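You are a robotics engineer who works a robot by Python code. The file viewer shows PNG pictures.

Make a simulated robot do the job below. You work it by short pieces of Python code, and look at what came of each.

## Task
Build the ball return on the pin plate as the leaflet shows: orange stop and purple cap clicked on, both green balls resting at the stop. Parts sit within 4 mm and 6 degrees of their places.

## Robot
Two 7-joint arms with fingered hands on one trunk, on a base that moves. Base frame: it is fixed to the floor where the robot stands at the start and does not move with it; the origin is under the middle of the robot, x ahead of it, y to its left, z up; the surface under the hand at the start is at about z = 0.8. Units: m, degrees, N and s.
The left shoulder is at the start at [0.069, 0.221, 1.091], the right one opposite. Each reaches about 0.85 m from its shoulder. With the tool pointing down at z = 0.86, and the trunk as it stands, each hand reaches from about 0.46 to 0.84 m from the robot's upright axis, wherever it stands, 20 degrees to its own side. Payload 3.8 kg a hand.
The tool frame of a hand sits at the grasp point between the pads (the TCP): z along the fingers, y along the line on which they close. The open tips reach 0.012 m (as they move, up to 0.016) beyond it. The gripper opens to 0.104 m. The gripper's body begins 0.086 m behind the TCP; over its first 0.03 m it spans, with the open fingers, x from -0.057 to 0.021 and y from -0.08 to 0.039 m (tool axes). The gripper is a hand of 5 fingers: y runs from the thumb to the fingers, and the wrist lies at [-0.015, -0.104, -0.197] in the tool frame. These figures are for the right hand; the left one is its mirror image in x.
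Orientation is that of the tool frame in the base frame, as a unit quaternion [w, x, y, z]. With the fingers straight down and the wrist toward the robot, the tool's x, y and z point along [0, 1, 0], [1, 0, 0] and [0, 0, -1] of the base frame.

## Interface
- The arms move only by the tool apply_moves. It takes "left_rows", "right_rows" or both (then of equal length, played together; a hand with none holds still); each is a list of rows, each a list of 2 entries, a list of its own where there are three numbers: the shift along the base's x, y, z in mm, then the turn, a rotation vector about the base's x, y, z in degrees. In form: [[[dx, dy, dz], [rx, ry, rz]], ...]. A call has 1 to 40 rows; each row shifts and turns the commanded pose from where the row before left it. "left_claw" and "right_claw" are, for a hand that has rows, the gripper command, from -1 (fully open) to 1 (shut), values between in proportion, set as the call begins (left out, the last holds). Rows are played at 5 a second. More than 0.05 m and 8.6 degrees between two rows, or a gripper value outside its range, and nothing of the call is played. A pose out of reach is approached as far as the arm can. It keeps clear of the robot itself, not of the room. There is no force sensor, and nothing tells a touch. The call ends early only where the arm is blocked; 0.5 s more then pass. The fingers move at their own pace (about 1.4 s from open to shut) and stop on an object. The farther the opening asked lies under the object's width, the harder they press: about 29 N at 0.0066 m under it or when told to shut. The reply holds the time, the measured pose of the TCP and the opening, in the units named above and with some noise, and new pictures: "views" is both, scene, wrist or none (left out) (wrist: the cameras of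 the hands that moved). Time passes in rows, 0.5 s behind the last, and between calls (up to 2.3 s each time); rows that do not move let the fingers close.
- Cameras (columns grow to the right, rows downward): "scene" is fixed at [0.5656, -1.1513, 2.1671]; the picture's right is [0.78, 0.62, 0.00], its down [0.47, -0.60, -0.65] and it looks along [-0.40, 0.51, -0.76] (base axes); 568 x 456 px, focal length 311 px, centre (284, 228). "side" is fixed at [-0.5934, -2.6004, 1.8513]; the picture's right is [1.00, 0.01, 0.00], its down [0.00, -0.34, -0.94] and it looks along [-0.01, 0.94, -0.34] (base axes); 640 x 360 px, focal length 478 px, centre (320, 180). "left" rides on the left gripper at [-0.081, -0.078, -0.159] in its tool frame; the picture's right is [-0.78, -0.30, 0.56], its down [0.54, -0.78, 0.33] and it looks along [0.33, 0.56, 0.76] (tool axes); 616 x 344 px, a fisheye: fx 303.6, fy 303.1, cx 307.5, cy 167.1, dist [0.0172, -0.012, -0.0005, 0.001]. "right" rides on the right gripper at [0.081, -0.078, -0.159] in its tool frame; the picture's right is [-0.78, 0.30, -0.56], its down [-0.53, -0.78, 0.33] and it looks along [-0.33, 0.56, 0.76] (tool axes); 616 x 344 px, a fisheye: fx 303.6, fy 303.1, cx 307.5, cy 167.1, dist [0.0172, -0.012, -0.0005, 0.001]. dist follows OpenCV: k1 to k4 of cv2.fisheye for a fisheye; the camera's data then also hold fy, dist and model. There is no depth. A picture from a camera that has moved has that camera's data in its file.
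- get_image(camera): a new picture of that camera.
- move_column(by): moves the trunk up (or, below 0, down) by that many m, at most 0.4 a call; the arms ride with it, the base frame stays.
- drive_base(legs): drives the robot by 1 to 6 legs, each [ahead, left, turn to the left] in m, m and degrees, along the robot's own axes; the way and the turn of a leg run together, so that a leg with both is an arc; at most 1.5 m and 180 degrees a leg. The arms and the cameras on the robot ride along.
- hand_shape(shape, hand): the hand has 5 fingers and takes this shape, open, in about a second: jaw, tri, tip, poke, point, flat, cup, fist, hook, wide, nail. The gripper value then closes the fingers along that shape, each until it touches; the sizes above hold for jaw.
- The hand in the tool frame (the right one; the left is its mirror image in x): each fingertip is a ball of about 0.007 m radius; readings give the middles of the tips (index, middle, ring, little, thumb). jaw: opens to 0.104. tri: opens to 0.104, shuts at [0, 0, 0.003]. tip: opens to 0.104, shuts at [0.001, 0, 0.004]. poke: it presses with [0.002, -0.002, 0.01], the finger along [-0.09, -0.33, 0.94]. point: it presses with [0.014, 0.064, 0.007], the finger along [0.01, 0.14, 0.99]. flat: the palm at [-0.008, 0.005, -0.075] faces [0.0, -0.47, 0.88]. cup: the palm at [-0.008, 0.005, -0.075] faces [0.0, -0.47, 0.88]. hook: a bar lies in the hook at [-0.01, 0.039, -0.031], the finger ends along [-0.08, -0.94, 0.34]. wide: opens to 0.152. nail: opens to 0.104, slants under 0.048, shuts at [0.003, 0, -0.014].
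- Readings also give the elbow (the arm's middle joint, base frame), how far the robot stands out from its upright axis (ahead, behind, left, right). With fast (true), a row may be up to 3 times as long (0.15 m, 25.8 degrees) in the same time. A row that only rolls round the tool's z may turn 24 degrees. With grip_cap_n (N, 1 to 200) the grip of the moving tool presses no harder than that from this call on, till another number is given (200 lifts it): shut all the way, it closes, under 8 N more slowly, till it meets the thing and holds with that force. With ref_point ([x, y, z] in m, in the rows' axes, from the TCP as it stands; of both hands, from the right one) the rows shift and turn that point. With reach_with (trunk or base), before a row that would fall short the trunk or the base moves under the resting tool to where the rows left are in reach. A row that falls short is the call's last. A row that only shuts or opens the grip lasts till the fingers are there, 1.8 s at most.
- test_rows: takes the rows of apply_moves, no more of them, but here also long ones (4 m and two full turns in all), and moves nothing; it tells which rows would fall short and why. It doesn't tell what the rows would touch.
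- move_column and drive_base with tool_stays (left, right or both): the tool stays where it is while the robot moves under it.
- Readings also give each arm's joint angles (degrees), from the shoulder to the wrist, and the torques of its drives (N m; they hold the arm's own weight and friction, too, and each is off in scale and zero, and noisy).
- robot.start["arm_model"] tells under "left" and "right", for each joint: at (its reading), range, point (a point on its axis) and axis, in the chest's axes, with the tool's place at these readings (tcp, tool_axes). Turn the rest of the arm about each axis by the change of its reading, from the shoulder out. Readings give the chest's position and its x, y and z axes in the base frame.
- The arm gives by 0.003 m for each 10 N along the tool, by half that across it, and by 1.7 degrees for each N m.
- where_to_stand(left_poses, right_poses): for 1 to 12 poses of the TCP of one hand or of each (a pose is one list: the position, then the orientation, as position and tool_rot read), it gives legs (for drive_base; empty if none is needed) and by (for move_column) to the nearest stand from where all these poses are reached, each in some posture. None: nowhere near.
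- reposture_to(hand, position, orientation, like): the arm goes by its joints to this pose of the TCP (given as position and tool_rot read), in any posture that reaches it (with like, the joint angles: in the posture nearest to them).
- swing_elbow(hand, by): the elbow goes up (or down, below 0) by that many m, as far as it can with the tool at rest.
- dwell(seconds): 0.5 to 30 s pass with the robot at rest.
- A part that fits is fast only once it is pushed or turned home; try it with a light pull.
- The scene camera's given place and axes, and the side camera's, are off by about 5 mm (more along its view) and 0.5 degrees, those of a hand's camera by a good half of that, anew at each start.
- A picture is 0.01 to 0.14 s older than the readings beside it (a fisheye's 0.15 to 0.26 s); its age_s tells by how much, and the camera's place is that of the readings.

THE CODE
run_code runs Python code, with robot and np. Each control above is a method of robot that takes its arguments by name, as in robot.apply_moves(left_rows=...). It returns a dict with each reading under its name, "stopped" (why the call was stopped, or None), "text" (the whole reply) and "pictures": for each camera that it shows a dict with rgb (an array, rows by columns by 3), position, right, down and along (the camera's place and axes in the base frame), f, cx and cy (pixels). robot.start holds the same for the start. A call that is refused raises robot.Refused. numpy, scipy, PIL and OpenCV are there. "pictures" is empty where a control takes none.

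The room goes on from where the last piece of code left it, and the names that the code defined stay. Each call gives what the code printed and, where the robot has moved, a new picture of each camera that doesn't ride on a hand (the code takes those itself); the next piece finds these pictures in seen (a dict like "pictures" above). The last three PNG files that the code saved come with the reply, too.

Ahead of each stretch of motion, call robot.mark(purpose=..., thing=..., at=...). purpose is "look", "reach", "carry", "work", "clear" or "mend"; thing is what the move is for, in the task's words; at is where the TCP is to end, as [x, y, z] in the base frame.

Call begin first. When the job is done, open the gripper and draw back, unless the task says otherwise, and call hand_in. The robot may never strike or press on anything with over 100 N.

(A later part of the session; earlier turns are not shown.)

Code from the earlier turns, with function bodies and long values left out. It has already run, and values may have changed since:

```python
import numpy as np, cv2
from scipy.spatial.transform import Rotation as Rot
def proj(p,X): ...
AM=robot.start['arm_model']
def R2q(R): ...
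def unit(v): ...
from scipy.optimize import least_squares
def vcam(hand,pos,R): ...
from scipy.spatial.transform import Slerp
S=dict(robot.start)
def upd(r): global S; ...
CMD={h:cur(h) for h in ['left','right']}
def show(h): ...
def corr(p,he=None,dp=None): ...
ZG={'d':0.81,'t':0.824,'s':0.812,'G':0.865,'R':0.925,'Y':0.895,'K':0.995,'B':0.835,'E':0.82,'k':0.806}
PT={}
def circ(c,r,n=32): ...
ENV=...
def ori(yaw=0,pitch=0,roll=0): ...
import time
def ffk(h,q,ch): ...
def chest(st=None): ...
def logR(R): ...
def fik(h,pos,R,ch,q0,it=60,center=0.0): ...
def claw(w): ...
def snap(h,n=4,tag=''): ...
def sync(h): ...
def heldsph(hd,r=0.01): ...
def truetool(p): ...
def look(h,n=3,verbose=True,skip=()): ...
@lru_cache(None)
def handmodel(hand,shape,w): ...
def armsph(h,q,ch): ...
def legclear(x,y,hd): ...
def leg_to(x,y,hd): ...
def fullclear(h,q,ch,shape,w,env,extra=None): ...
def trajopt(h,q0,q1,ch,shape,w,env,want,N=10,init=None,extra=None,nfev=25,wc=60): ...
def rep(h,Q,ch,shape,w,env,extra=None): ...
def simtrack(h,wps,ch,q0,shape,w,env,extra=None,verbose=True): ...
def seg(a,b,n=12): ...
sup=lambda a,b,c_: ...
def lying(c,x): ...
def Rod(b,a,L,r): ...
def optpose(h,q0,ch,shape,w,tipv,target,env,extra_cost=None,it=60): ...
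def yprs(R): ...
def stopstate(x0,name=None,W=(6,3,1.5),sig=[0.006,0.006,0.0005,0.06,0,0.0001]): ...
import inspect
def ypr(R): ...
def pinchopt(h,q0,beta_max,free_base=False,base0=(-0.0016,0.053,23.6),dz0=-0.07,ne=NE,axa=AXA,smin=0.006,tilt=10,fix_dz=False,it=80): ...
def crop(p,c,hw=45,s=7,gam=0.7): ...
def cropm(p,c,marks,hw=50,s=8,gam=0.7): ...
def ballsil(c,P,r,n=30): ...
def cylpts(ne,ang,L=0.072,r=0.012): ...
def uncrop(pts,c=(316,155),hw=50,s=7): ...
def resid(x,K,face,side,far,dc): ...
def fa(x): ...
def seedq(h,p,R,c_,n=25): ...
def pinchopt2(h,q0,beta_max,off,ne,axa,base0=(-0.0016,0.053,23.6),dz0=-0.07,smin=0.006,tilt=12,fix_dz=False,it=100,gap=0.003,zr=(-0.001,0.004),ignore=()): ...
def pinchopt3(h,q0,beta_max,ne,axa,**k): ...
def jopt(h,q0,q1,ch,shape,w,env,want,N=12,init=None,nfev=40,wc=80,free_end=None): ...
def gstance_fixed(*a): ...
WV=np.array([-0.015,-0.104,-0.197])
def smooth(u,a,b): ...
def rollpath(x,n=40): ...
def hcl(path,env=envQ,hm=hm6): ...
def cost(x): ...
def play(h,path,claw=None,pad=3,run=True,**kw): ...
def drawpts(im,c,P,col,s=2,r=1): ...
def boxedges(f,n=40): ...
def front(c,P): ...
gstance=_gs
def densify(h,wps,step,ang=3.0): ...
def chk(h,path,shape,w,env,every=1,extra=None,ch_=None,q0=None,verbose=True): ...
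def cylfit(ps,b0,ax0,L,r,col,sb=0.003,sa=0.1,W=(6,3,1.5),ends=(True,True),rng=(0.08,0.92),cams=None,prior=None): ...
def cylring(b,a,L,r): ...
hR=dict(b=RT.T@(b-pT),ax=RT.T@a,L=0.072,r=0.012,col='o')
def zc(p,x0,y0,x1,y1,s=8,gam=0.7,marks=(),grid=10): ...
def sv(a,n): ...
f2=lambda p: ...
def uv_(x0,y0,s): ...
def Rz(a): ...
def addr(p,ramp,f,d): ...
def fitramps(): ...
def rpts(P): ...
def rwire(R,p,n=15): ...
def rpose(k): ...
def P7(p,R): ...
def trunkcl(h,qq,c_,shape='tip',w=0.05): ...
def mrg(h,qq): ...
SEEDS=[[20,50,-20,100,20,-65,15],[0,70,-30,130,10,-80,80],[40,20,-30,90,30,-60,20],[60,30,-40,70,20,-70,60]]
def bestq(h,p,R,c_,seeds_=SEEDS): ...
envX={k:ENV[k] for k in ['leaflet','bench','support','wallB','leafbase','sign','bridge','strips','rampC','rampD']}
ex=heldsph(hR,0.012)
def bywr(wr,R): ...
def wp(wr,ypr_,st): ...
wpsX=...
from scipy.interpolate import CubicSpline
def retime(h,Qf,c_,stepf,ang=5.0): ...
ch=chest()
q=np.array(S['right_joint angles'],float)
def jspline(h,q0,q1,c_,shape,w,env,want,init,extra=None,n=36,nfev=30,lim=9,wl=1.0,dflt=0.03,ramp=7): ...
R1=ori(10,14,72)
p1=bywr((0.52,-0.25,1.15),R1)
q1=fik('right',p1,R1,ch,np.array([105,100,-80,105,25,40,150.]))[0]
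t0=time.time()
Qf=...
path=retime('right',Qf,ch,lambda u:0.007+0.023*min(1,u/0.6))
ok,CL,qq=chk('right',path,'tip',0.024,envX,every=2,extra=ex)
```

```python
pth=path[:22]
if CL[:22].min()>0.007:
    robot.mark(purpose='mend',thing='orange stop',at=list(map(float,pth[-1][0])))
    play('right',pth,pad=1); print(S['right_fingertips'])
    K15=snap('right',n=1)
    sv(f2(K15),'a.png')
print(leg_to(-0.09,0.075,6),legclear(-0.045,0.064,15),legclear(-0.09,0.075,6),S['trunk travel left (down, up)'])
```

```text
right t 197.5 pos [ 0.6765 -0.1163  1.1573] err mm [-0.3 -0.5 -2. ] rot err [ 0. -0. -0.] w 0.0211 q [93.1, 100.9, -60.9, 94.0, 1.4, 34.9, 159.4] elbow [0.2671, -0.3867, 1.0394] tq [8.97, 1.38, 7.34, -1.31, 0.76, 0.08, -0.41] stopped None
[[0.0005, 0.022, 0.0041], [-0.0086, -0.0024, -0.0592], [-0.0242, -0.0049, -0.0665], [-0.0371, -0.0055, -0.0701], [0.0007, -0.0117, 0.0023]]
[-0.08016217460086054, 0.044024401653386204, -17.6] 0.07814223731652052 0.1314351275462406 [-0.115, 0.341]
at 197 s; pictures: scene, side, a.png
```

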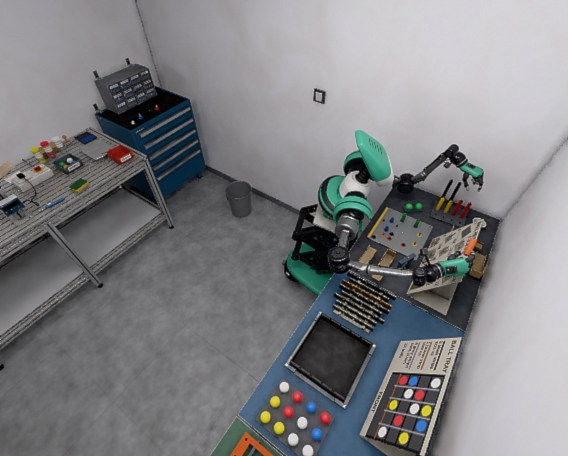

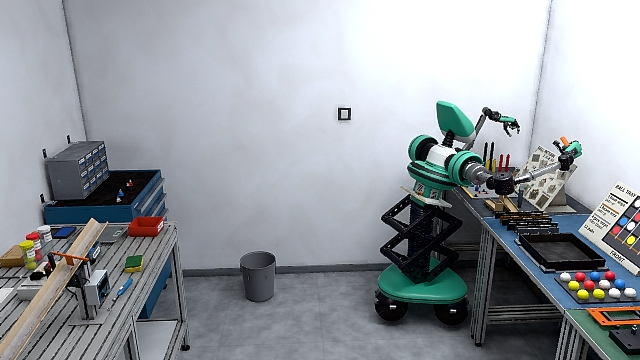

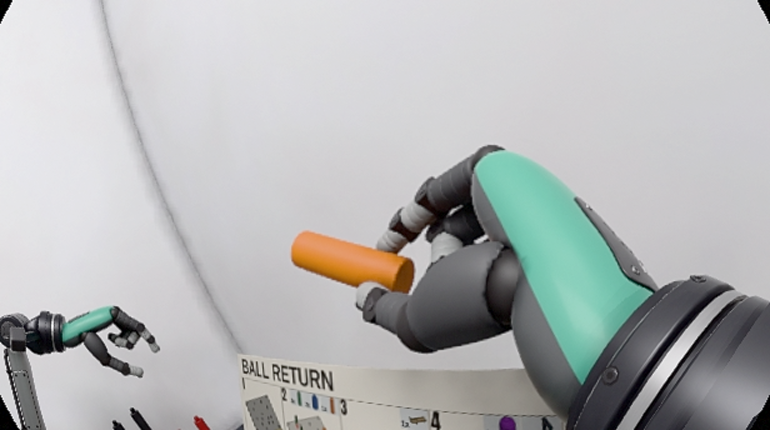

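```python
RPZ={'pickC':([0.409,-0.129,0.826],ori(2,0,0)),'blue':([0.302,0.177,0.86],ori(4,0,0)),'blueUp':([0.302,0.177,0.92],ori(4,0,0)),'plBr':([0.303,0.172,0.99],ori(94,0,0)),'pickD':([0.316,-0.143,0.826],ori(3,0,0)),'green':([0.409,0.2435,0.89],ori(94,0,0))}
LPZ={'stop':([0.3095,0.0729,0.872],ori(-35,5,0)),'plCap':([0.303,0.172,0.945],ori(-35,5,0))}
for base in [(-0.09,0.075,6),(-0.11,0.09,6),(-0.09,0.11,6),(-0.09,0.11,0),(-0.11,0.11,0)]:
    for dz in (0.12,0.17):
        c_=gstance(*base,dz); row=[]
        for h,D_ in(('right',RPZ),('left',LPZ)):
            for k,(p,R) in D_.items():
                o=bestq(h,p,R,c_,SEEDS[::2]); row.append('%s:%s'%(k,'--' if o is None else '%d/%d/%d'%(mrg(h,o[1]),o[2]*1000,min(o[3]*1000,99))))
        print(base,dz,' '.join(row))
    for dz in (-0.05,0,0.05):
        o=bestq('left',[0.72,0.374,0.815],ori(10,25,0),gstance(*base,dz),SEEDS[::2]); print('   cap',dz,None if o is None else (o[0].round(),o[1].round()),end='')
    print()
```

```text
(-0.09, 0.075, 6) 0.12 pickC:30/162/99 blue:20/5/99 blueUp:10/21/99 plBr:37/148/99 pickD:13/165/99 green:28/129/99 stop:25/105/89 plCap:12/107/4
(-0.09, 0.075, 6) 0.17 pickC:39/140/99 blue:28/4/99 blueUp:19/11/99 plBr:41/158/99 pickD:23/169/99 green:24/108/99 stop:33/85/98 plCap:18/115/18
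   cap -0.05 (np.float64(38.0), array([ 73.,  15., -33.,  52.,  11., -43.,  28.]))   cap 0 (np.float64(34.0), array([ 72.,  11., -34.,  39.,   9., -33.,  28.]))   cap 0.05 None
(-0.11, 0.09, 6) 0.12 pickC:35/164/99 blue:21/24/99 blueUp:11/43/99 plBr:39/166/99 pickD:17/188/99 green:28/131/99 stop:30/101/89 plCap:16/125/5
(-0.11, 0.09, 6) 0.17 pickC:44/142/99 blue:30/18/99 blueUp:20/29/99 plBr:43/170/99 pickD:26/178/99 green:23/110/99 stop:38/80/97 plCap:22/133/19
   cap -0.05 (np.float64(34.0), array([ 78.,  11., -35.,  41.,  11., -39.,  28.]))   cap 0 (np.float64(9.0), array([ 84.,   2., -38.,  11.,  13., -21.,  27.]))   cap 0.05 None
(-0.09, 0.11, 6) 0.12 pickC:31/177/99 blue:20/12/99 blueUp:10/26/99 plBr:33/144/99 pickD:14/175/99 green:34/140/99 stop:28/91/81 plCap:13/103/-6
(-0.09, 0.11, 6) 0.17 pickC:40/155/99 blue:29/13/99 blueUp:20/18/99 plBr:37/155/99 pickD:23/179/99 green:30/119/99 stop:36/70/88 plCap:19/111/7
   cap -0.05 (np.float64(36.0), array([ 73.,  13., -36.,  53.,   8., -45.,  33.]))   cap 0 (np.float64(32.0), array([ 71.,   9., -37.,  40.,   5., -35.,  35.]))   cap 0.05 None
(-0.09, 0.11, 0) 0.12 pickC:36/157/99 blue:22/17/99 blueUp:12/36/99 plBr:38/149/99 pickD:18/181/99 green:25/125/99 stop:24/99/76 plCap:8/99/-15
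(-0.09, 0.11, 0) 0.17 pickC:45/136/99 blue:30/12/99 blueUp:21/22/99 plBr:42/160/99 pickD:27/173/99 green:21/103/99 stop:32/80/81 plCap:14/108/-3
   cap -0.05 (np.float64(38.0), array([ 65.,  20., -27.,  64.,   7., -50.,  31.]))   cap 0 (np.float64(41.0), array([ 63.,  18., -29.,  54.,   4., -41.,  33.]))   cap 0.05 (np.float64(32.0), array([ 64.,  12., -30.,  34.,  -1., -28.,  36.]))
(-0.11, 0.11, 0) 0.12 pickC:40/153/99 blue:23/32/99 blueUp:14/62/99 plBr:41/169/99 pickD:22/186/99 green:22/121/99 stop:28/103/78 plCap:12/119/-10
(-0.11, 0.11, 0) 0.17 pickC:49/132/99 blue:30/22/99 blueUp:22/37/99 plBr:43/164/99 pickD:31/165/99 green:16/97/99 stop:35/82/84 plCap:18/128/1
   cap -0.05 (np.float64(41.0), array([ 71.,  18., -29.,  55.,   8., -46.,  31.]))   cap 0 (np.float64(37.0), array([ 69.,  14., -30.,  42.,   4., -36.,  32.]))   cap 0.05 None
at 197 s; pictures: none, as the robot has not moved
```

```python
robot.mark(purpose='carry',thing='orange stop',at=[0.5,-0.28,1.38])
upd(robot.move_column(by=0.225)); sync('right'); sync('left'); show('right'); show('left')
print(S['trunk travel left (down, up)'],chest()[0])
if S['stopped'] is None:
    o=robot.drive_base(legs=[list(map(float,leg_to(-0.11,0.085,5)))]); upd(o); sync('right'); sync('left'); show('right'); show('left')
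    print(S['robot x, y, heading'],chest(),gstance(-0.11,0.085,5,0.16),S['right_fingertips'])
```

```text
right t 200.8 pos [ 0.6765 -0.1163  1.3844] err mm [-0.4  0.4  2. ] rot err [ 0.  -0.1  0.1] w 0.0207 q [56.3, 84.6, -37.7, 80.9, -10.4, 35.3, 162.0] elbow [0.2702, -0.3839, 1.2622] tq [13.4, 7.17, 7.65, 0.71, 0.69, 0.07, -0.34] stopped None
left t 200.8 pos [0.5856 0.3714 1.3247] err mm [-0.6  0.3  0.8] rot err [ 0.1 -0.1  0.1] w 0.0326 q [75.8, 1.5, -14.3, 72.1, 29.7, -81.2, -3.9] elbow [0.1889, 0.3822, 1.2144] tq [18.69, -1.79, 3.38, 6.03, 0.2, 1.03, 0.11] stopped None
[-0.34, 0.116] [-0.0206  0.0473  1.2709]
right t 202.8 pos [ 0.4721 -0.299   1.3848] err mm [ 0.8 -0.7 -0.8] rot err [ 0.1 -0.1 -0.1] w 0.0208 q [56.4, 84.6, -37.6, 80.9, -10.4, 35.2, 161.9] elbow [0.0012, -0.4193, 1.2657] tq [12.11, 6.89, 7.22, 0.45, 0.72, -0.05, -0.28] stopped None
left t 202.8 pos [0.5457 0.1921 1.3281] err mm [ 0.8 -0.1  2.4] rot err [-0.   0.1 -0.1] w 0.0326 q [76.0, 1.5, -14.3, 72.0, 29.7, -81.3, -3.9] elbow [0.1774, 0.3316, 1.2163] tq [17.78, -1.49, 3.0, 6.08, 0.12, 1.22, 0.09] stopped None
[-0.1124, 0.085, 4.3] (array([-0.1315,  0.0851,  1.2701]), array([[ 0.9961, -0.0807,  0.0351],
       [ 0.0807,  0.9967,  0.0034],
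       [-0.0353, -0.0006,  0.9994]])) (array([-0.1247,  0.0837,  1.2638]), array([[ 0.9952, -0.0872,  0.0437],
       [ 0.0871,  0.9962,  0.0038],
       [-0.0439,  0.    ,  0.999 ]])) [[0.0002, 0.0214, 0.0037], [-0.0086, -0.0024, -0.0592], [-0.0242, -0.0049, -0.0665], [-0.0361, -0.0049, -0.0704], [-0.0012, -0.011, 0.0024]]
at 203 s; pictures: scene, side
```

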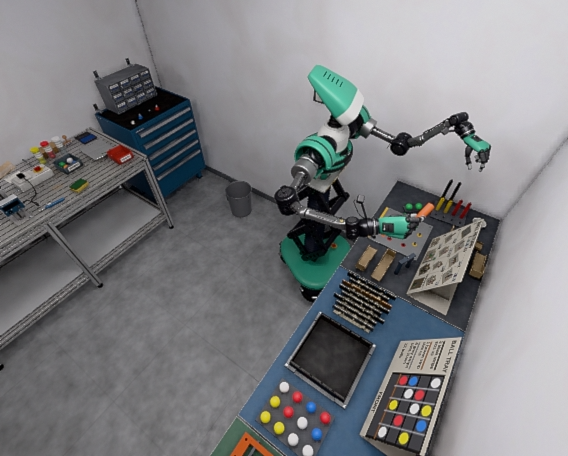

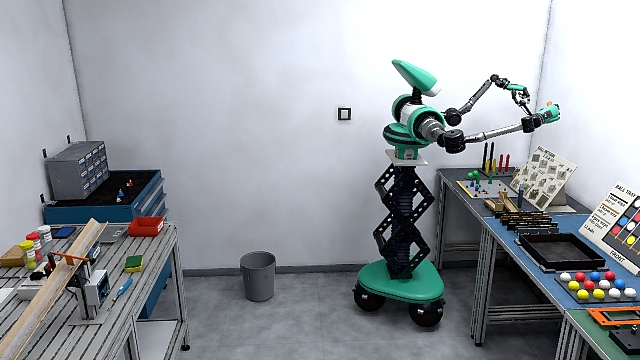

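```python
ch=chest(); qR=np.array(S['right_joint angles'],float); qL=np.array(S['left_joint angles'],float)
def trk(h,q0,poses,c_,n=6):
    qq=np.array(q0,float); p,R=ffk(h,qq,c_)[:2]; m=999; Qs=[qq]
    for p1,R1 in poses:
        sl=Slerp([0,1],Rot.from_matrix([R,R1]))
        for k in range(1,n+1):
            o=fik(h,p+(p1-p)*k/n,sl(k/n).as_matrix(),c_,qq)
            if not o[1]: return -1,np.array(Qs)
            qq=o[0]; m=min(m,mrg(h,qq)); Qs.append(qq)
        p,R=p1,R1
    return m,np.array(Qs)
def rot_to(a,b):
    v=np.cross(a,b); s=np.linalg.norm(v); return np.eye(3) if s<1e-9 else Rot.from_rotvec(v/s*np.arctan2(s,a@b)).as_matrix()
RSEAT=ori(-35,8,0); SG=0.062
def leftfor(pR,RR,psi,hd=hR):
    u=RR@hd['ax']; b=pR+RR@hd['b']
    RL=Rot.from_rotvec(u*np.radians(psi)).as_matrix()@rot_to(np.array([0,0,1.]),u)@RSEAT
    return b+u*SG-RL[:,2]*0.003,RL,u
np.random.seed(1); cand=[]; t0=time.time()
while time.time()-t0<45:
    pR=np.array([np.random.uniform(.33,.48),np.random.uniform(-.06,.06),np.random.uniform(1.05,1.25)]); y_=(np.random.uniform(-15,35),np.random.uniform(-10,40),np.random.uniform(45,95)); RR=ori(*y_)
    mR,QR=trk('right',qR,[(pR,RR)],ch)
    if mR<8 or QR[:,5].min()<20: continue
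    psi=np.random.uniform(-20,50); pL,RL,u=leftfor(pR,RR,psi)
    mL,QL=trk('left',qL,[(pL+u*0.05,RL),(np.array([0.3095,0.073,0.93]),RSEAT)],ch)
    if mL<0: continue
    cost_=np.abs(np.diff(QR,axis=0)).sum()+np.abs(np.diff(QL,axis=0)).sum()
    cand.append((min(mR,12)+min(mL,25)-cost_/40,pR,y_,psi,mR,mL,cost_,QR[-1],QL[6],QL[-1],u))
cand.sort(key=lambda c:-c[0]); print(len(cand))
for c_ in cand[:6]: print(round(c_[0],1),c_[1],np.round(c_[2]),round(c_[3]),round(c_[4]),round(c_[5]),round(c_[6]),c_[7].round(),c_[8].round(),c_[9].round(),c_[10].round(2))
```

```text
551
21.7 [0.4645 0.0492 1.1493] [23. 25. 93.] -3 17 22 480 [ 55.  34. -54.  58. -10.  62. 145.] [ 25.  -1.  -7. 113.  54. -54. -19.] [  8.   2. -32. 114.  10. -74.  -5.] [-0.43  0.64  0.63]
21.6 [0.4174 0.0373 1.1237] [27. 11. 92.] 1 13 20 428 [ 50.  45. -57.  75. -12.  55. 159.] [ 17.  -3.  -7. 120.  50. -58. -10.] [  8.   3. -32. 114.  10. -73.  -4.] [-0.33  0.69  0.64]
21.4 [0.4155 0.0571 1.0856] [22.  8. 95.] 5 16 20 431 [ 46.  44. -59.  77.  -8.  48. 154.] [ 17.  -3.  -3. 117.  51. -63.  -7.] [  8.   2. -32. 114.  10. -74.  -4.] [-0.22  0.71  0.67]
21.3 [0.459  0.0071 1.1306] [23. 26. 94.] -1 18 21 458 [ 53.  36. -53.  54.  -8.  69. 143.] [ 23.  -2. -15. 114.  43. -49. -11.] [  9.   4. -33. 114.  10. -73.  -3.] [-0.43  0.62  0.65]
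20.8 [ 0.4423 -0.0128  1.1059] [24. 23. 90.] -11 18 22 526 [ 50.  41. -54.  60.  -9.  68. 143.] [ 19.  -1. -15. 111.  61. -46. -32.] [  8.   2. -32. 114.   9. -74.  -5.] [-0.41  0.67  0.61]
20.0 [0.4669 0.0221 1.2152] [31. 26. 84.] -15 12 21 522 [ 64.  37. -53.  58. -19.  67. 155.] [ 29.  -2.  -9. 111.  65. -50. -35.] [  8.   1. -32. 114.   9. -74.  -6.] [-0.52  0.68  0.52]
at 203 s; pictures: none, as the robot has not moved
```

```python
def line(h,p1,R1,n,start=None,ease=True):
    p,R=start or CMD[h]; sl=Slerp([0,1],Rot.from_matrix([R,R1])); u=np.arange(1,n+1)/n
    if ease: u=0.45*u+0.55*(u*u*(3-2*u))
    return [(p+(p1-p)*k,sl(min(1,k)).as_matrix()) for k in u]
def torows(h,path):
    p,R=CMD[h]; rows=[]
    for p1,R1 in path:
        rows.append([list(map(float,(p1-p)*1000)),list(map(float,np.degrees(Rot.from_matrix(R1@R.T).as_rotvec())))]); p,R=p1,R1
    return rows
def play2(pl,pr,lc=None,rc=None,pad=3,run=True,**kw):
    n=max(len(pl),len(pr))+pad; Z=[[0,0,0],[0,0,0]]
    rl=torows('left',pl); rr=torows('right',pr); rl+=[Z]*(n-len(rl)); rr+=[Z]*(n-len(rr))
    if not run: return robot.test_rows(left_rows=rl[:40],right_rows=rr[:40])
    for i in range(0,n,40):
        a=dict(left_rows=rl[i:i+40],right_rows=rr[i:i+40])
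        if lc is not None: a['left_claw']=lc
        if rc is not None: a['right_claw']=rc
        r_=robot.apply_moves(**a,**kw); upd(r_)
        if r_['stopped']: sync('left'); sync('right'); show('left'); show('right'); return r_
    if pl: CMD['left']=(np.array(pl[-1][0]),np.array(pl[-1][1]))
    if pr: CMD['right']=(np.array(pr[-1][0]),np.array(pr[-1][1]))
    show('left'); show('right'); return r_
def wsph(h,shape,w,p,R,extra=None):
    hm=np.array(handmodel(h,shape,w)); hm=hm if extra is None else np.vstack([hm,extra]); return np.c_[hm[:,:3]@R.T+p,hm[:,3]]
def ssd(A,B): return (np.linalg.norm(A[:,None,:3]-B[None,:,:3],axis=2)-A[:,None,3]-B[None,:,3]).min()
pH=np.array([0.43,0.04,1.11]); RH=ori(24,16,93)
pL,RLh,uH=leftfor(pH,RH,0); print(pL,uH,ypr(RLh))
pr=line('right',pH,RH,20); pl=line('left',pL+uH*0.045,RLh,20)
print([round(ssd(wsph('left','tip',0.036,*a),wsph('right','tip',0.024,*b,ex))*1000) for a,b in zip(pl,pr)], ssd(wsph('left','tip',0.036,pL,RLh),wsph('right','tip',0.024,pH,RH)))
okR,CR,_=chk('right',pr,'tip',0.024,ENV,every=10,extra=ex); okL,CLl,_=chk('left',pl,'tip',0.036,ENV,every=10)
tr=play2(pl,pr,run=False); print(tr['text'][:200])
if okR and okL and min(CR.min(),CLl.min())>0.03 and 'every row is in reach' in tr['text']:
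    robot.mark(purpose='mend',thing='orange stop',at=list(map(float,pL)))
    play2(pl,pr,lc=claw(0.038),pad=4)
    M1=snap('left',n=3); M2=snap('right',n=3)
    sv(np.vstack([f2(M1),f2(M2)]),'a.png')
```

```text
[0.4154 0.0836 1.1419] [-0.3427  0.6753  0.6531] [-18.0222  48.8006 -32.7793]
[401, 391, 374, 355, 334, 312, 288, 263, 237, 210, 184, 158, 133, 110, 89, 70, 55, 44, 36, 29] 0.03709329537579391
0 True [ 55.  85. -38.  82.  -8.  35. 161.] [ 0.4702 -0.2893  1.3783] {}
10 True [ 46.  69. -45.  88.  -2.  42. 151.] [ 0.448  -0.1076  1.2302] {}
19 True [ 49.  42. -56.  69.  -9.  57. 150.] [0.43 0.04 1.11] {}
0 True [ 74.   2. -14.  75.  30. -82.  -3.] [0.541  0.1902 1.3216] {}
10 True [ 42.   1.  -9. 106.  38. -71.  -2.] [0.4632 0.1481 1.2387] {}
19 True [ 18.  -2.  -8. 117.  52. -55. -14.] [0.4    0.114  1.1713] {}
every row is in reach
left fingertips at the last pose, as now bent (base frame): [[0.419, 0.104, 1.188], [0.386, 0.153, 1.192], [0.391, 0.17, 1.188], [0.394, 0.183, 1.188], [0.389, 0.116, 1.152]]
rig
left t 207.6 pos [0.4043 0.1138 1.1712] err mm [ 4.3 -0.2 -0.1] rot err [0.3 0.5 0. ] w 0.0367 q [22.7, 16.7, -18.8, 116.5, 54.7, -41.3, 0.3] elbow [0.0094, 0.3921, 1.0141] tq [11.73, -0.79, 4.04, 6.72, 0.3, 1.11, 0.14] stopped None
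right t 207.6 pos [0.432  0.0391 1.1082] err mm [ 2.  -0.9 -1.8] rot err [ 0.1 -0.  -0.2] w 0.0207 q [49.1, 41.6, -56.5, 69.5, -8.8, 56.6, 149.6] elbow [0.1251, -0.2924, 1.1228] tq [18.21, 2.76, 6.15, 3.8, 1.07, 0.64, -0.44] stopped None
at 208 s; pictures: scene, side, a.png
```

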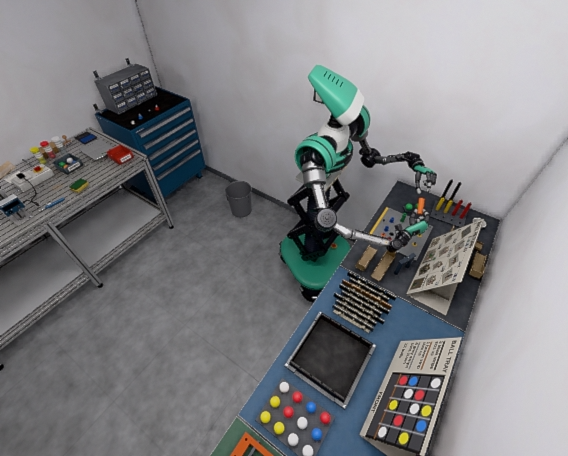

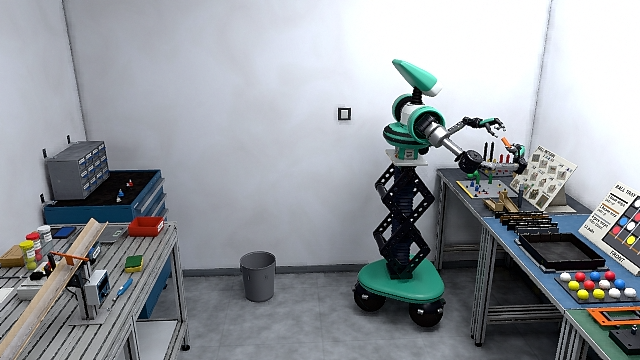

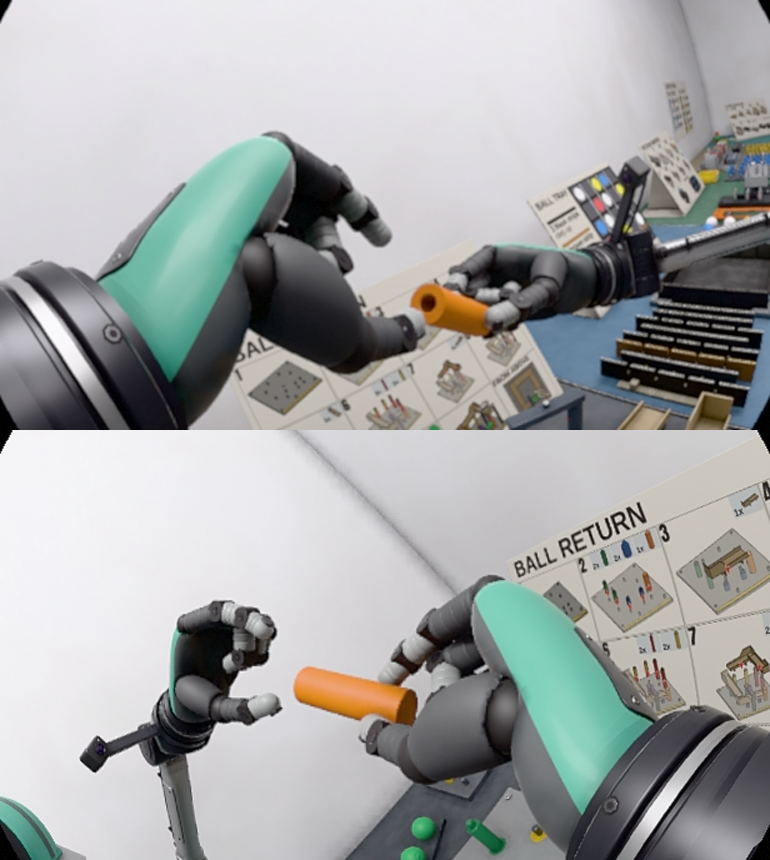

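```python
upd(robot.dwell(seconds=0.5)); show('left'); show('right')
M1=snap('left',n=3); M2=snap('right',n=3)
pT,RT=truetool(M2)[:2]
b,a,sd,info=cylfit([M2],pT+RT@hR['b'],RT@hR['ax'],0.072,0.012,'o',sb=0.002,sa=0.05)
print(RT.T@(b-pT),RT.T@a,sd)
b2,a2,sd,info=cylfit([M2,M1],b,a,0.072,0.012,'o',sb=0.002,sa=0.05)
print(RT.T@(b2-pT),RT.T@a2,sd)
sv(np.hstack([zc(M2,220,170,350,260,s=6,marks=[(proj(corr(M2),cylring(b,a,0.072,0.012)),(0,255,255))]),zc(M1,300,200,430,290,s=6,marks=[(proj(corr(M1),cylring(b,a,0.072,0.012)),(0,255,255))])]),'a.png')
# foot (socket end) and up axis in the right tool frame
hS=dict(b=RT.T@(b+a*0.072-pT),ax=-RT.T@a,L=0.072,r=0.012,col='o')
exS=heldsph(hS,0.012)
ch=chest(); qR=np.array(S['right_joint angles'],float)
def uprightR(R,hd): return rot_to(R@hd['ax'],np.array([0,0,1.]))@R
for yaw in (40,55,70,85,100):
    R=uprightR(ori(yaw,8,-37),hS); p=np.r_[PT['o'],ZG['d']+0.03]-R@hS['b']
    o=bestq('right',p,R,ch,[[30,40,-30,100,10,-55,100]])
    cl=fullclear('right',o[1],ch,'tip',0.024,{k:v for k,v in ENV.items() if k!='stop'})
    print(yaw,ypr(R).round(),p,o[1].round(),round(o[2]*1000),(cl.min()*1000).round(),p+R@WV)
```

```text
left t 208.1 pos [0.4044 0.1138 1.1712] err mm [ 4.4 -0.2 -0.1] rot err [0.3 0.5 0. ] w 0.0367 q [22.7, 16.7, -18.8, 116.5, 54.6, -41.3, 0.3] elbow [0.0129, 0.3918, 1.0172] tq [11.27, -1.1, 4.01, 6.98, 0.34, 1.14, 0.03] stopped None
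right t 208.1 pos [0.4321 0.039  1.1083] err mm [ 2.1 -1.  -1.7] rot err [ 0.1 -0.  -0.2] w 0.0207 q [49.1, 41.6, -56.5, 69.5, -8.8, 56.5, 149.6] elbow [0.1251, -0.2924, 1.1228] tq [17.85, 2.17, 6.53, 3.43, 0.99, 0.76, -0.36] stopped None
[-0.0131  0.0039 -0.0044] [0.5573 0.1372 0.8189] [0.0003 0.0011 0.0006 0.0146 0.007 ]
[-0.0126  0.0042 -0.0038] [0.5501 0.1364 0.8239] [0.0001 0.0002 0.0001 0.0032 0.0021]
40 [ 40.  -8. -34.] [0.2991 0.0768 0.9011] [ 43.  27. -77. 114.   4. -92.  27.] 106 49.0 [0.1749 0.1011 1.0851]
55 [ 55.  -8. -34.] [0.2986 0.0742 0.9011] [ 42.  34. -76. 119.   7. -80.  15.] 86 49.0 [0.1724 0.0656 1.0851]
70 [ 70.  -8. -34.] [0.2989 0.0717 0.9011] [ 43.  41. -75. 122.  14. -67.   3.] 79 48.0 [0.1792 0.0306 1.0851]
85 [ 85.  -8. -34.] [0.2997 0.0692 0.9011] [ 47.  48. -78. 123.  25. -53. -11.] 88 49.0 [ 0.1948 -0.0014  1.0851]
100 [100.  -8. -34.] [0.3012 0.0671 0.9011] [ 59.  52. -88. 120.  42. -39. -29.] 118 50.0 [ 0.2181 -0.0283  1.0851]
at 208 s; pictures: scene, side, a.png
```

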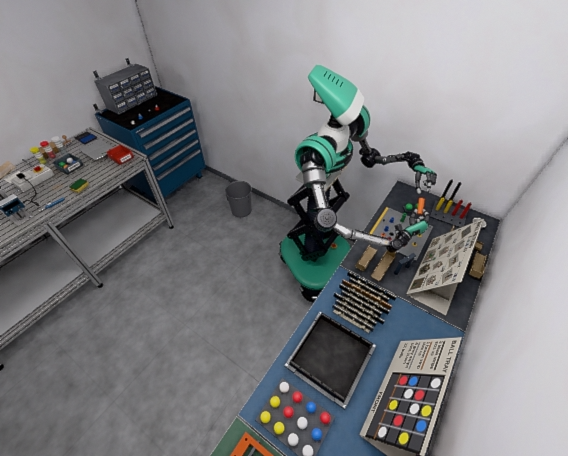

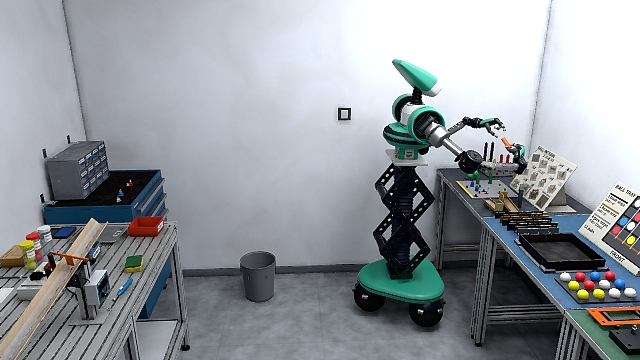

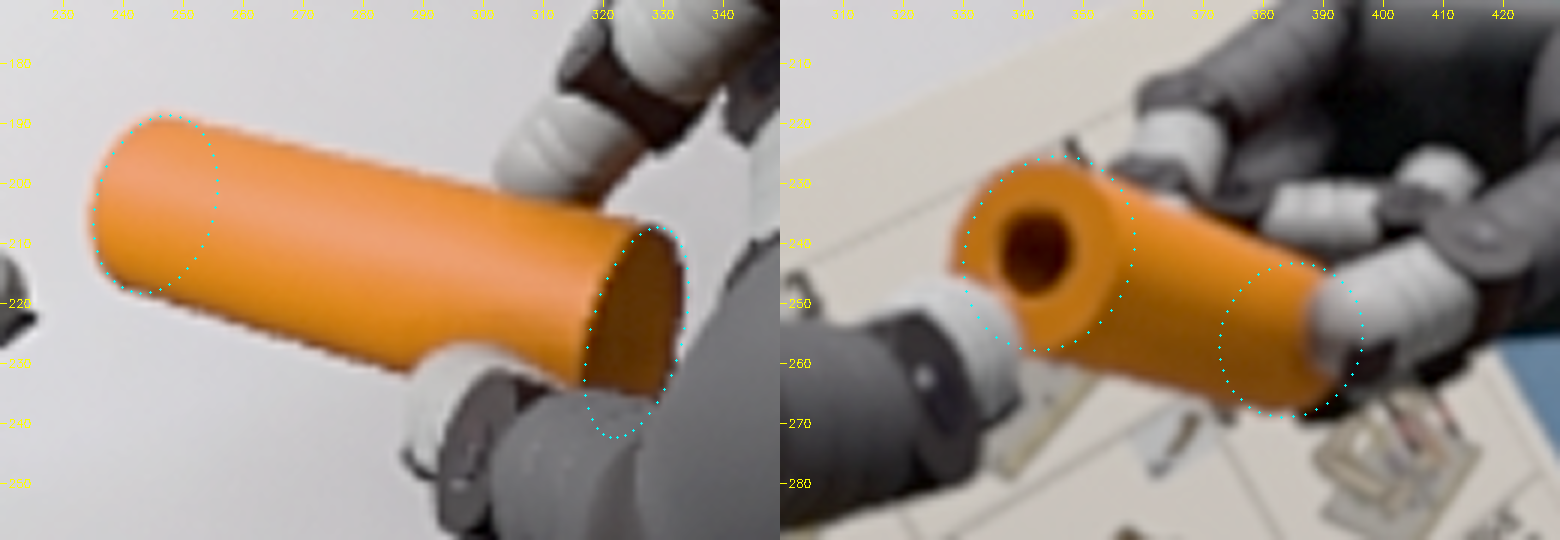

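```python
hS=dict(b=RT.T@(b2+a2*0.072-pT),ax=-RT.T@a2,L=0.072,r=0.012,col='o'); exS=heldsph(hS,0.012)
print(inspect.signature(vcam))
key=np.array([[0.3085,0.074,0.81],[0.2996,0.196,0.84],[0.427,0.245,0.87],[0.476,0.118,0.81],[0.27,0.26,0.87]])
qL=np.array(S['left_joint angles'],float)
for pos,y_ in [((0.45,0.36,1.10),(-5,10,-20)),((0.48,0.36,1.08),(-20,5,-10)),((0.42,0.36,1.08),(0,0,-25)),((0.47,0.36,1.08),(0,10,-25)),((0.50,0.36,1.08),(-10,10,-15))]:
    R=ori(*y_); cv=vcam('left',np.array(pos),R); m,Qs=trk('left',qL,[(np.array(pos),R)],ch)
    cl=fullclear('left',Qs[-1],ch,'tip',0.036,ENV)
    print(pos,y_,proj(cv,key).round().tolist(),round(m),Qs[-1].round(),list(ENV)[cl.argmin()],round(cl.min()*1000))
```

```text
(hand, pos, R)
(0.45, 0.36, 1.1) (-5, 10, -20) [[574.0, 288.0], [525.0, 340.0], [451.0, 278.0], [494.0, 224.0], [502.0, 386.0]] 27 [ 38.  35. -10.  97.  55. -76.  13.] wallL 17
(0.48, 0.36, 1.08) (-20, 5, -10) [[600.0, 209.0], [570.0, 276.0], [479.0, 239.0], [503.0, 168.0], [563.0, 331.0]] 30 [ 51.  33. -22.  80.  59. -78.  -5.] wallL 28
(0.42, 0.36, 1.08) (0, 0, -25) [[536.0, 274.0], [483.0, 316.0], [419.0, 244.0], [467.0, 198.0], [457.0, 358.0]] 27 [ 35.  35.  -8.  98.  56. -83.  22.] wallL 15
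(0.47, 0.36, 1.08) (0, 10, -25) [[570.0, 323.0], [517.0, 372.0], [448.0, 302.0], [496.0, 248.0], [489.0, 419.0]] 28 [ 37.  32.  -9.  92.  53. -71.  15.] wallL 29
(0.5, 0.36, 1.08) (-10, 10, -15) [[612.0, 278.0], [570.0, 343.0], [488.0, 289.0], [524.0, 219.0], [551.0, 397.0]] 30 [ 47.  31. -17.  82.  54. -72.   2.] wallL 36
at 208 s; pictures: none, as the robot has not moved
```

```python
ENV.pop('stop',None)
pPark=np.array([0.48,0.33,1.09]); RPark=ori(-10,3,-18)
mid_=(CMD['left'][0]+np.array([0.0,0.07,0.01]),CMD['left'][1])
pl=line('left',mid_[0],mid_[1],4,ease=False)+line('left',pPark,RPark,10,start=mid_)
okL,CLl,qLe=chk('left',pl,'tip',0.036,ENV,every=5)
print([round(ssd(wsph('left','tip',0.036,*a),wsph('right','tip',0.024,*CMD['right'],exS))*1000) for a in pl])
Rs=uprightR(ori(62,8,-37),hS); pHov=np.r_[PT['o'],ZG['d']+0.085]-Rs@hS['b']
qs_=bestq('right',pHov,Rs,ch,[[42,37,-76,120,10,-73,9]])[1]; print(pHov,qs_)
qR=np.array(S['right_joint angles'],float); LS=wsph('left','tip',0.036,pPark,RPark)
for u in np.linspace(0,1,11):
    qq=qR+(qs_-qR)*u; p,R=ffk('right',qq,ch)[:2]; cl=fullclear('right',qq,ch,'tip',0.024,ENV,exS)
    print(qq.round(),p,list(ENV)[cl.argmin()],round(cl.min()*1000),round(ssd(LS,wsph('right','tip',0.024,p,R,exS))*1000),round(trunkcl('right',qq,ch)*1000))
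```

```text
0 True [ 22.  19. -17. 117.  59. -41.  -1.] [0.4    0.1315 1.1738] {}
5 True [ 24.  28. -10. 115.  67. -48.  -0.] [0.4118 0.2055 1.1679] {}
10 True [ 42.  33. -18.  96.  60. -70.  11.] [0.4597 0.2929 1.1132] {'wallL': 26}
13 True [ 51.  32. -23.  83.  58. -78.  11.] [0.48 0.33 1.09] {}
[44, 59, 76, 92, 97, 105, 118, 134, 153, 174, 195, 215, 229, 238]
[0.2985 0.0729 0.957 ] [ 48.0351  38.1569 -73.0537 126.6051  17.6179 -80.3813   9.3556]
[ 49.  42. -56.  70.  -9.  56. 150.] [0.4309 0.0401 1.1105] bridge 103 238 196
[ 49.  41. -58.  75.  -6.  43. 136.] [0.4472 0.0741 1.104 ] bridge 105 198 194
[ 49.  41. -60.  81.  -4.  29. 122.] [0.4594 0.1025 1.0934] bridge 119 161 193
[ 49.  41. -61.  87.  -1.  15. 108.] [0.466  0.1246 1.0784] bridge 135 134 192
[ 49.  40. -63.  92.   2.   2.  94.] [0.4656 0.1397 1.0591] support 144 122 190
[ 49.  40. -65.  98.   4. -12.  79.] [0.4568 0.1475 1.0367] support 148 129 189
[ 48.  40. -66. 104.   7. -26.  65.] [0.439  0.1475 1.0132] pgF 115 152 188
[ 48.  39. -68. 109.  10. -39.  51.] [0.4126 0.1396 0.991 ] pgF 93 169 186
[ 48.  39. -70. 115.  12. -53.  37.] [0.3789 0.124  0.9726] pgN 98 188 160
[ 48.  39. -71. 121.  15. -67.  23.] [0.34   0.1014 0.9607] pbR 67 223 121
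[ 48.  38. -73. 127.  18. -80.   9.] [0.2986 0.0729 0.957 ] pbR 60 251 79
at 208 s; pictures: none, as the robot has not moved
```

```python
robot.mark(purpose='clear',thing='left hand',at=list(map(float,pPark)))
play('left',pl,pad=0)
robot.mark(purpose='carry',thing='orange stop',at=list(map(float,pHov)))
o=robot.reposture_to(hand='right',position=list(map(float,pHov)),orientation=list(map(float,R2q(Rs))),like=list(map(float,qs_))); upd(o); sync('right'); show('right'); print(S['right_fingertips'],o['stopped'])
upd(robot.dwell(seconds=0.5))
N1=look('right')
sv(np.vstack([f2(N1),f2(snap('left',n=2))]),'a.png')
```

```text
left t 211.4 pos [0.4837 0.3298 1.0899] err mm [ 3.7 -0.2 -0.1] rot err [-0.2  0.1  0.2] w 0.0367 q [51.8, 31.6, -22.9, 82.1, 57.2, -77.9, 10.4] elbow [0.0902, 0.4682, 1.1259] tq [15.66, 2.84, 5.88, 6.06, 0.24, 1.0, 0.04] stopped None
Traceback (most recent call last):
  File "code143", line 4, in <module>
    o=robot.reposture_to(hand='right',position=list(map(float,pHov)),orientation=list(map(float,R2q(Rs))),like=list(map(float,qs_))); upd(o); sync('right'); show('right'); print(S['right_fingertips'],o['stopped'])
Refused: it found no way there; nothing moved
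at 211 s; pictures: scene, side
```

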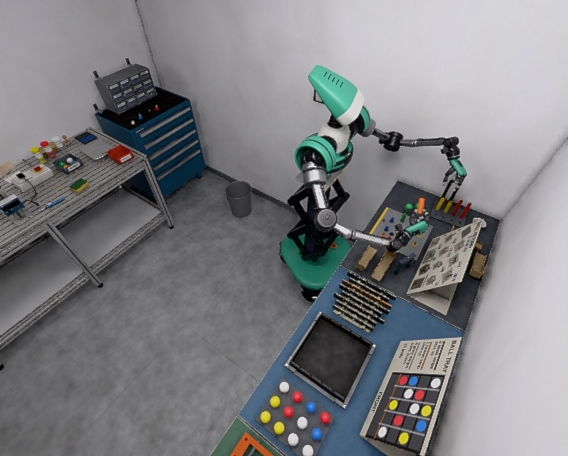

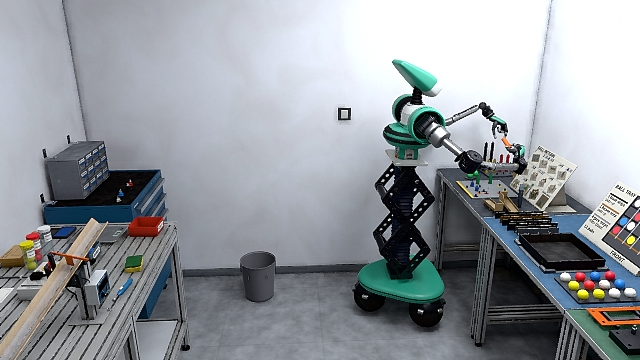

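```python
upd(robot.dwell(seconds=0.5)); sync('left'); sync('right'); show('right')
ch=chest(); qR=np.array(S['right_joint angles'],float)
Qf=lambda u:qR+np.outer(u,qs_-qR)
path=retime('right',Qf,ch,lambda u:0.03,ang=7.5); print(len(path))
tr=play('right',path,run=False,pad=0); print(tr['text'][:700])
print(robot.where_to_stand(right_poses=[P7(pHov,Rs)])['text'])
```

```text
right t 211.9 pos [0.4322 0.039  1.1082] err mm [-0.   0.8  0.1] rot err [ 0.1 -0.   0.1] w 0.0207 q [49.1, 41.7, -56.5, 69.7, -8.8, 56.4, 149.7] elbow [0.1224, -0.2914, 1.119] tq [17.8, 1.59, 6.35, 3.58, 1.08, 0.73, -0.39] stopped None
21
every row is in reach
right fingertips at the last pose, as now bent (base frame): [[0.311, 0.09, 0.951], [0.281, 0.089, 1.01], [0.289, 0.084, 1.025], [0.296, 0.082, 1.036], [0.296, 0.062, 0.956]]
legs: []
by: 0.0
at 212 s; pictures: scene, side
```

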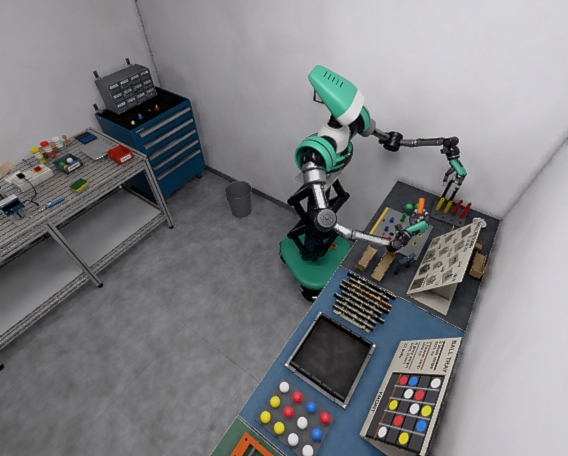

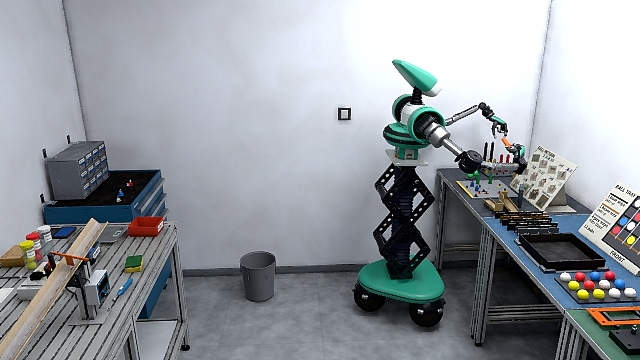

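```python
pH2=np.r_[PT['o'],ZG['d']+0.024]-Rs@hS['b']
full=path+line('right',pH2,Rs,6,start=path[-1])
ok,CL,qq=chk('right',full[-6:],'tip',0.024,ENV,every=5,extra=exS,q0=qs_)
tr=play('right',full,run=False,pad=0); print(tr['text'][:60])
if 'every row' in tr['text'] and CL.min()>0.004:
    robot.mark(purpose='carry',thing='orange stop',at=list(map(float,pH2)))
    play('right',full,pad=5); print(S['right_fingertips'])
    N1=look('right'); N2=snap('left',n=2)
    sv(np.vstack([f2(N1),f2(N2)]),'a.png')
```

```text
0 True [ 47.  38. -74. 126.  17. -80.  10.] [0.2997 0.0716 0.9478] {}
5 True [ 44.  38. -77. 121.  10. -73.  12.] [0.2985 0.0729 0.896 ] {'plate': 25, 'pbR': 22}
every row is in reach
right fingertips at the last pose, as 
right t 218.3 pos [0.2976 0.0758 0.8975] err mm [-0.9  2.9  1.5] rot err [ 0.  -0.   0.1] w 0.0208 q [96.2, 26.3, -128.7, 120.7, 23.0, -61.1, 54.1] elbow [0.2079, -0.2204, 1.2722] tq [16.16, -1.05, 5.8, 0.67, -0.67, 0.05, -0.3] stopped None
[[0.0004, 0.021, 0.0031], [-0.0086, -0.0024, -0.0592], [-0.0242, -0.0049, -0.0665], [-0.0361, -0.0049, -0.0704], [0.0001, -0.0118, 0.0014]]
   pnp ['gF', 'gN', 'yL', 'kI', 'bL', 'bR', 'o', 'kO'] [-0.78 -0.93  0.62 -0.03  0.05  0.03] res 0.68
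at 218 s; pictures: scene, side, a.png
```

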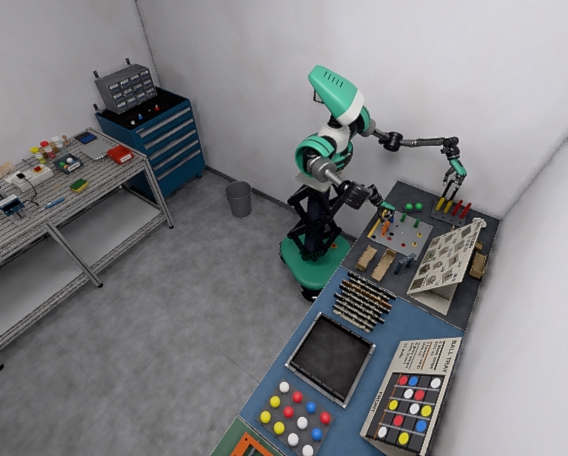

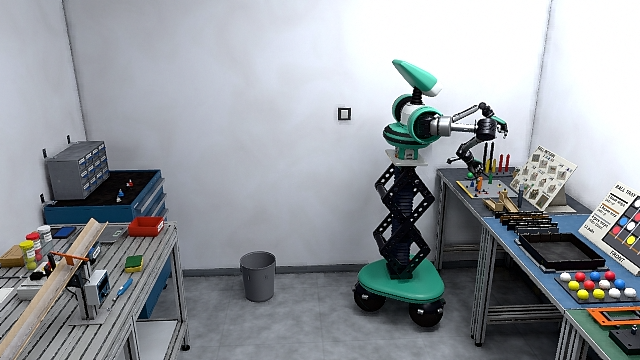

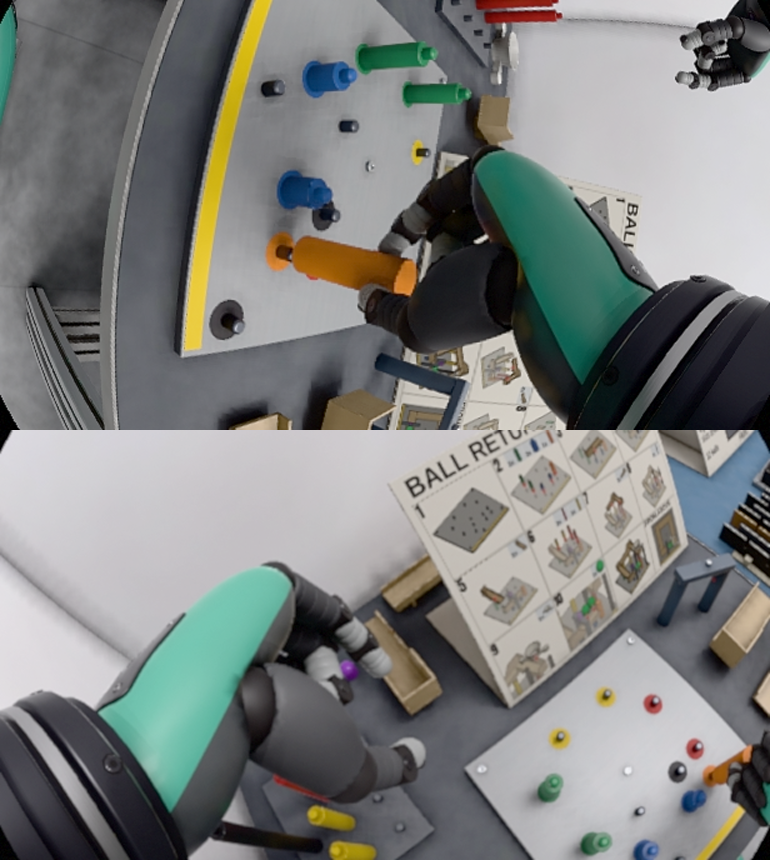

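```python
upd(robot.dwell(seconds=0.5))
N1=look('right',skip=('gF','gN','bL','bR')); N2=look('left',skip=('gF','gN','bL','bR'))
print(N1.keys())
pT,RT=truetool(N1)[:2]
b0=pT+RT@hS['b']; a0=RT@hS['ax']; print('model',b0,a0,PT['o'])
b,a,sd,info=cylfit([N1],b0,a0,0.072,0.012,'o',sb=0.0015,sa=0.03,W=(3,2,1.5),rng=(0.1,0.9))
print('R',b,a,sd)
b2,a2,sd,info=cylfit([N1,N2],b,a,0.072,0.012,'o',sb=0.0015,sa=0.03,W=(3,2,1.5),rng=(0.1,0.7))
print('RL',b2,a2,sd)
pin=lambda xy:cylring(np.r_[xy,ZG['d']],np.array([0,0,1.]),0.012,0.0045)
mk_=lambda K:[(proj(corr(K),cylring(b2,a2,0.072,0.012)),(0,255,255)),(proj(corr(K),pin(PT['o'])),(0,255,0)),(proj(corr(K),circ(np.r_[PT['o'],ZG['d']],0.0125)),(0,0,255))]
sv(np.hstack([zc(N1,200,165,345,250,s=6,marks=mk_(N1)),zc(N2,540,230,616,315,s=6,marks=mk_(N2))]),'a.png')
```

```text
pnp ['yL', 'kI', 'o', 'kO'] [-0.32 -0.75  0.26 -0.01  0.01  0.16] res 0.5
   pnp ['yL', 'yR', 'rF', 'rN', 'kI', 'o'] [ 0.92 -0.03  0.22  0.04  0.07 -0.09] res 0.55
dict_keys(['position', 'right', 'down', 'along', 'f', 'cx', 'cy', 'fy', 'dist', 'model', 'age_s', 'rgb', 'hand', 'tcp', 'R', 'tag', 't', 'tips', 'base', 'dp'])
model [0.3079 0.0764 0.8347] [ 0.0008 -0.0015  1.    ] [0.3085 0.0738]
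R [0.307  0.0765 0.8333] [ 0.0185 -0.0023  0.9998] [0.0007 0.0001 0.0006 0.0029 0.023 ]
RL [0.3045 0.0766 0.8354] [ 0.01   -0.0006  0.9999] [0.0002 0.0001 0.0003 0.0029 0.0075]
at 219 s; pictures: scene, side, a.png
```

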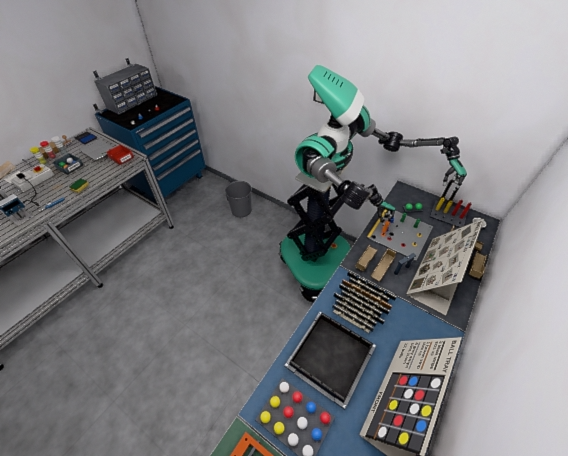

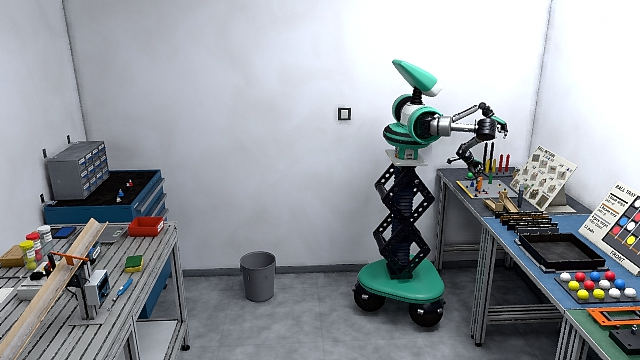

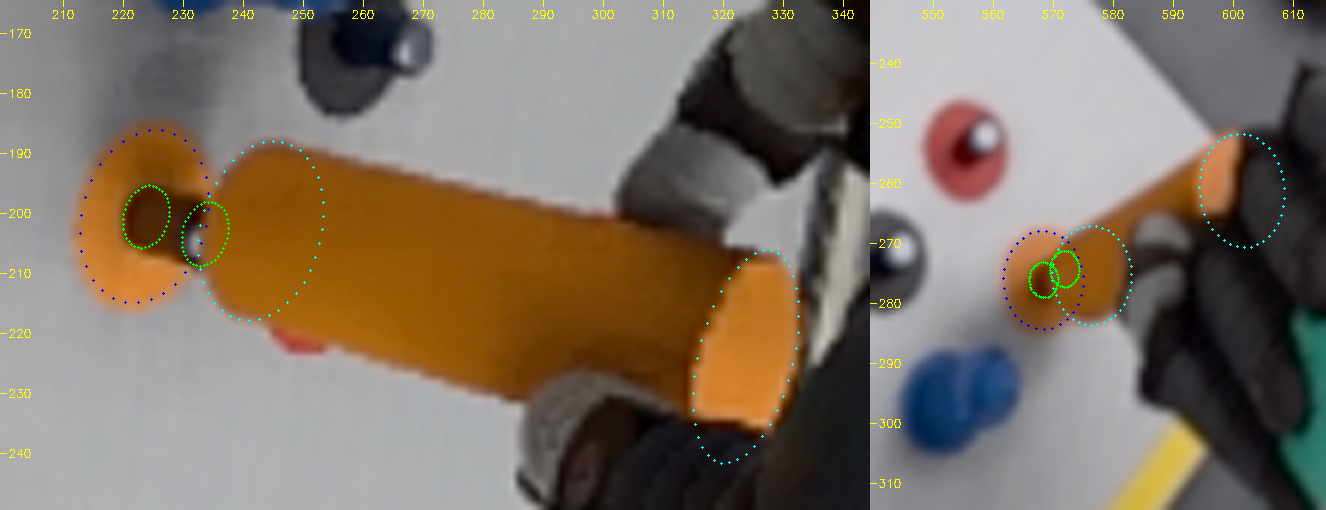

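```python
def sil(c,b,a,L,r):
    n=unit(np.cross(a,b-c['position'])); s=np.linspace(0,L,25)[:,None]; return np.vstack([b+a*s+n*r,b+a*s-n*r])
cL_=corr(N2)
m1=[(proj(cL_,sil(cL_,b,a,0.072,0.012)),(255,0,0)),(proj(cL_,sil(cL_,b2,a2,0.072,0.012)),(0,255,255)),(proj(cL_,circ(np.r_[PT['o'],ZG['d']],0.013)),(0,0,255)),(proj(cL_,circ(np.r_[PT['rN'],ZG['d']],0.013)),(0,0,255)),(proj(cL_,circ(np.r_[PT['kI'],ZG['d']],0.013)),(0,0,255))]
sv(np.hstack([zc(N2,535,240,610,300,s=11,marks=m1),zc(N2,535,240,610,300,s=11)]),'a.png')
print(proj(cL_,np.array([b,b+[0.001,0,0],b+[0,0.001,0],b+[0,0,0.001]])),cL_['position'],corr(N1)['position'])
```

```text
[[575.0661 274.5067]
 [574.6948 274.0011]
 [574.6623 274.9682]
 [575.3751 274.3451]] [0.3942 0.3201 1.2564] [0.1252 0.0901 0.9953]
at 219 s; pictures: a.png
```

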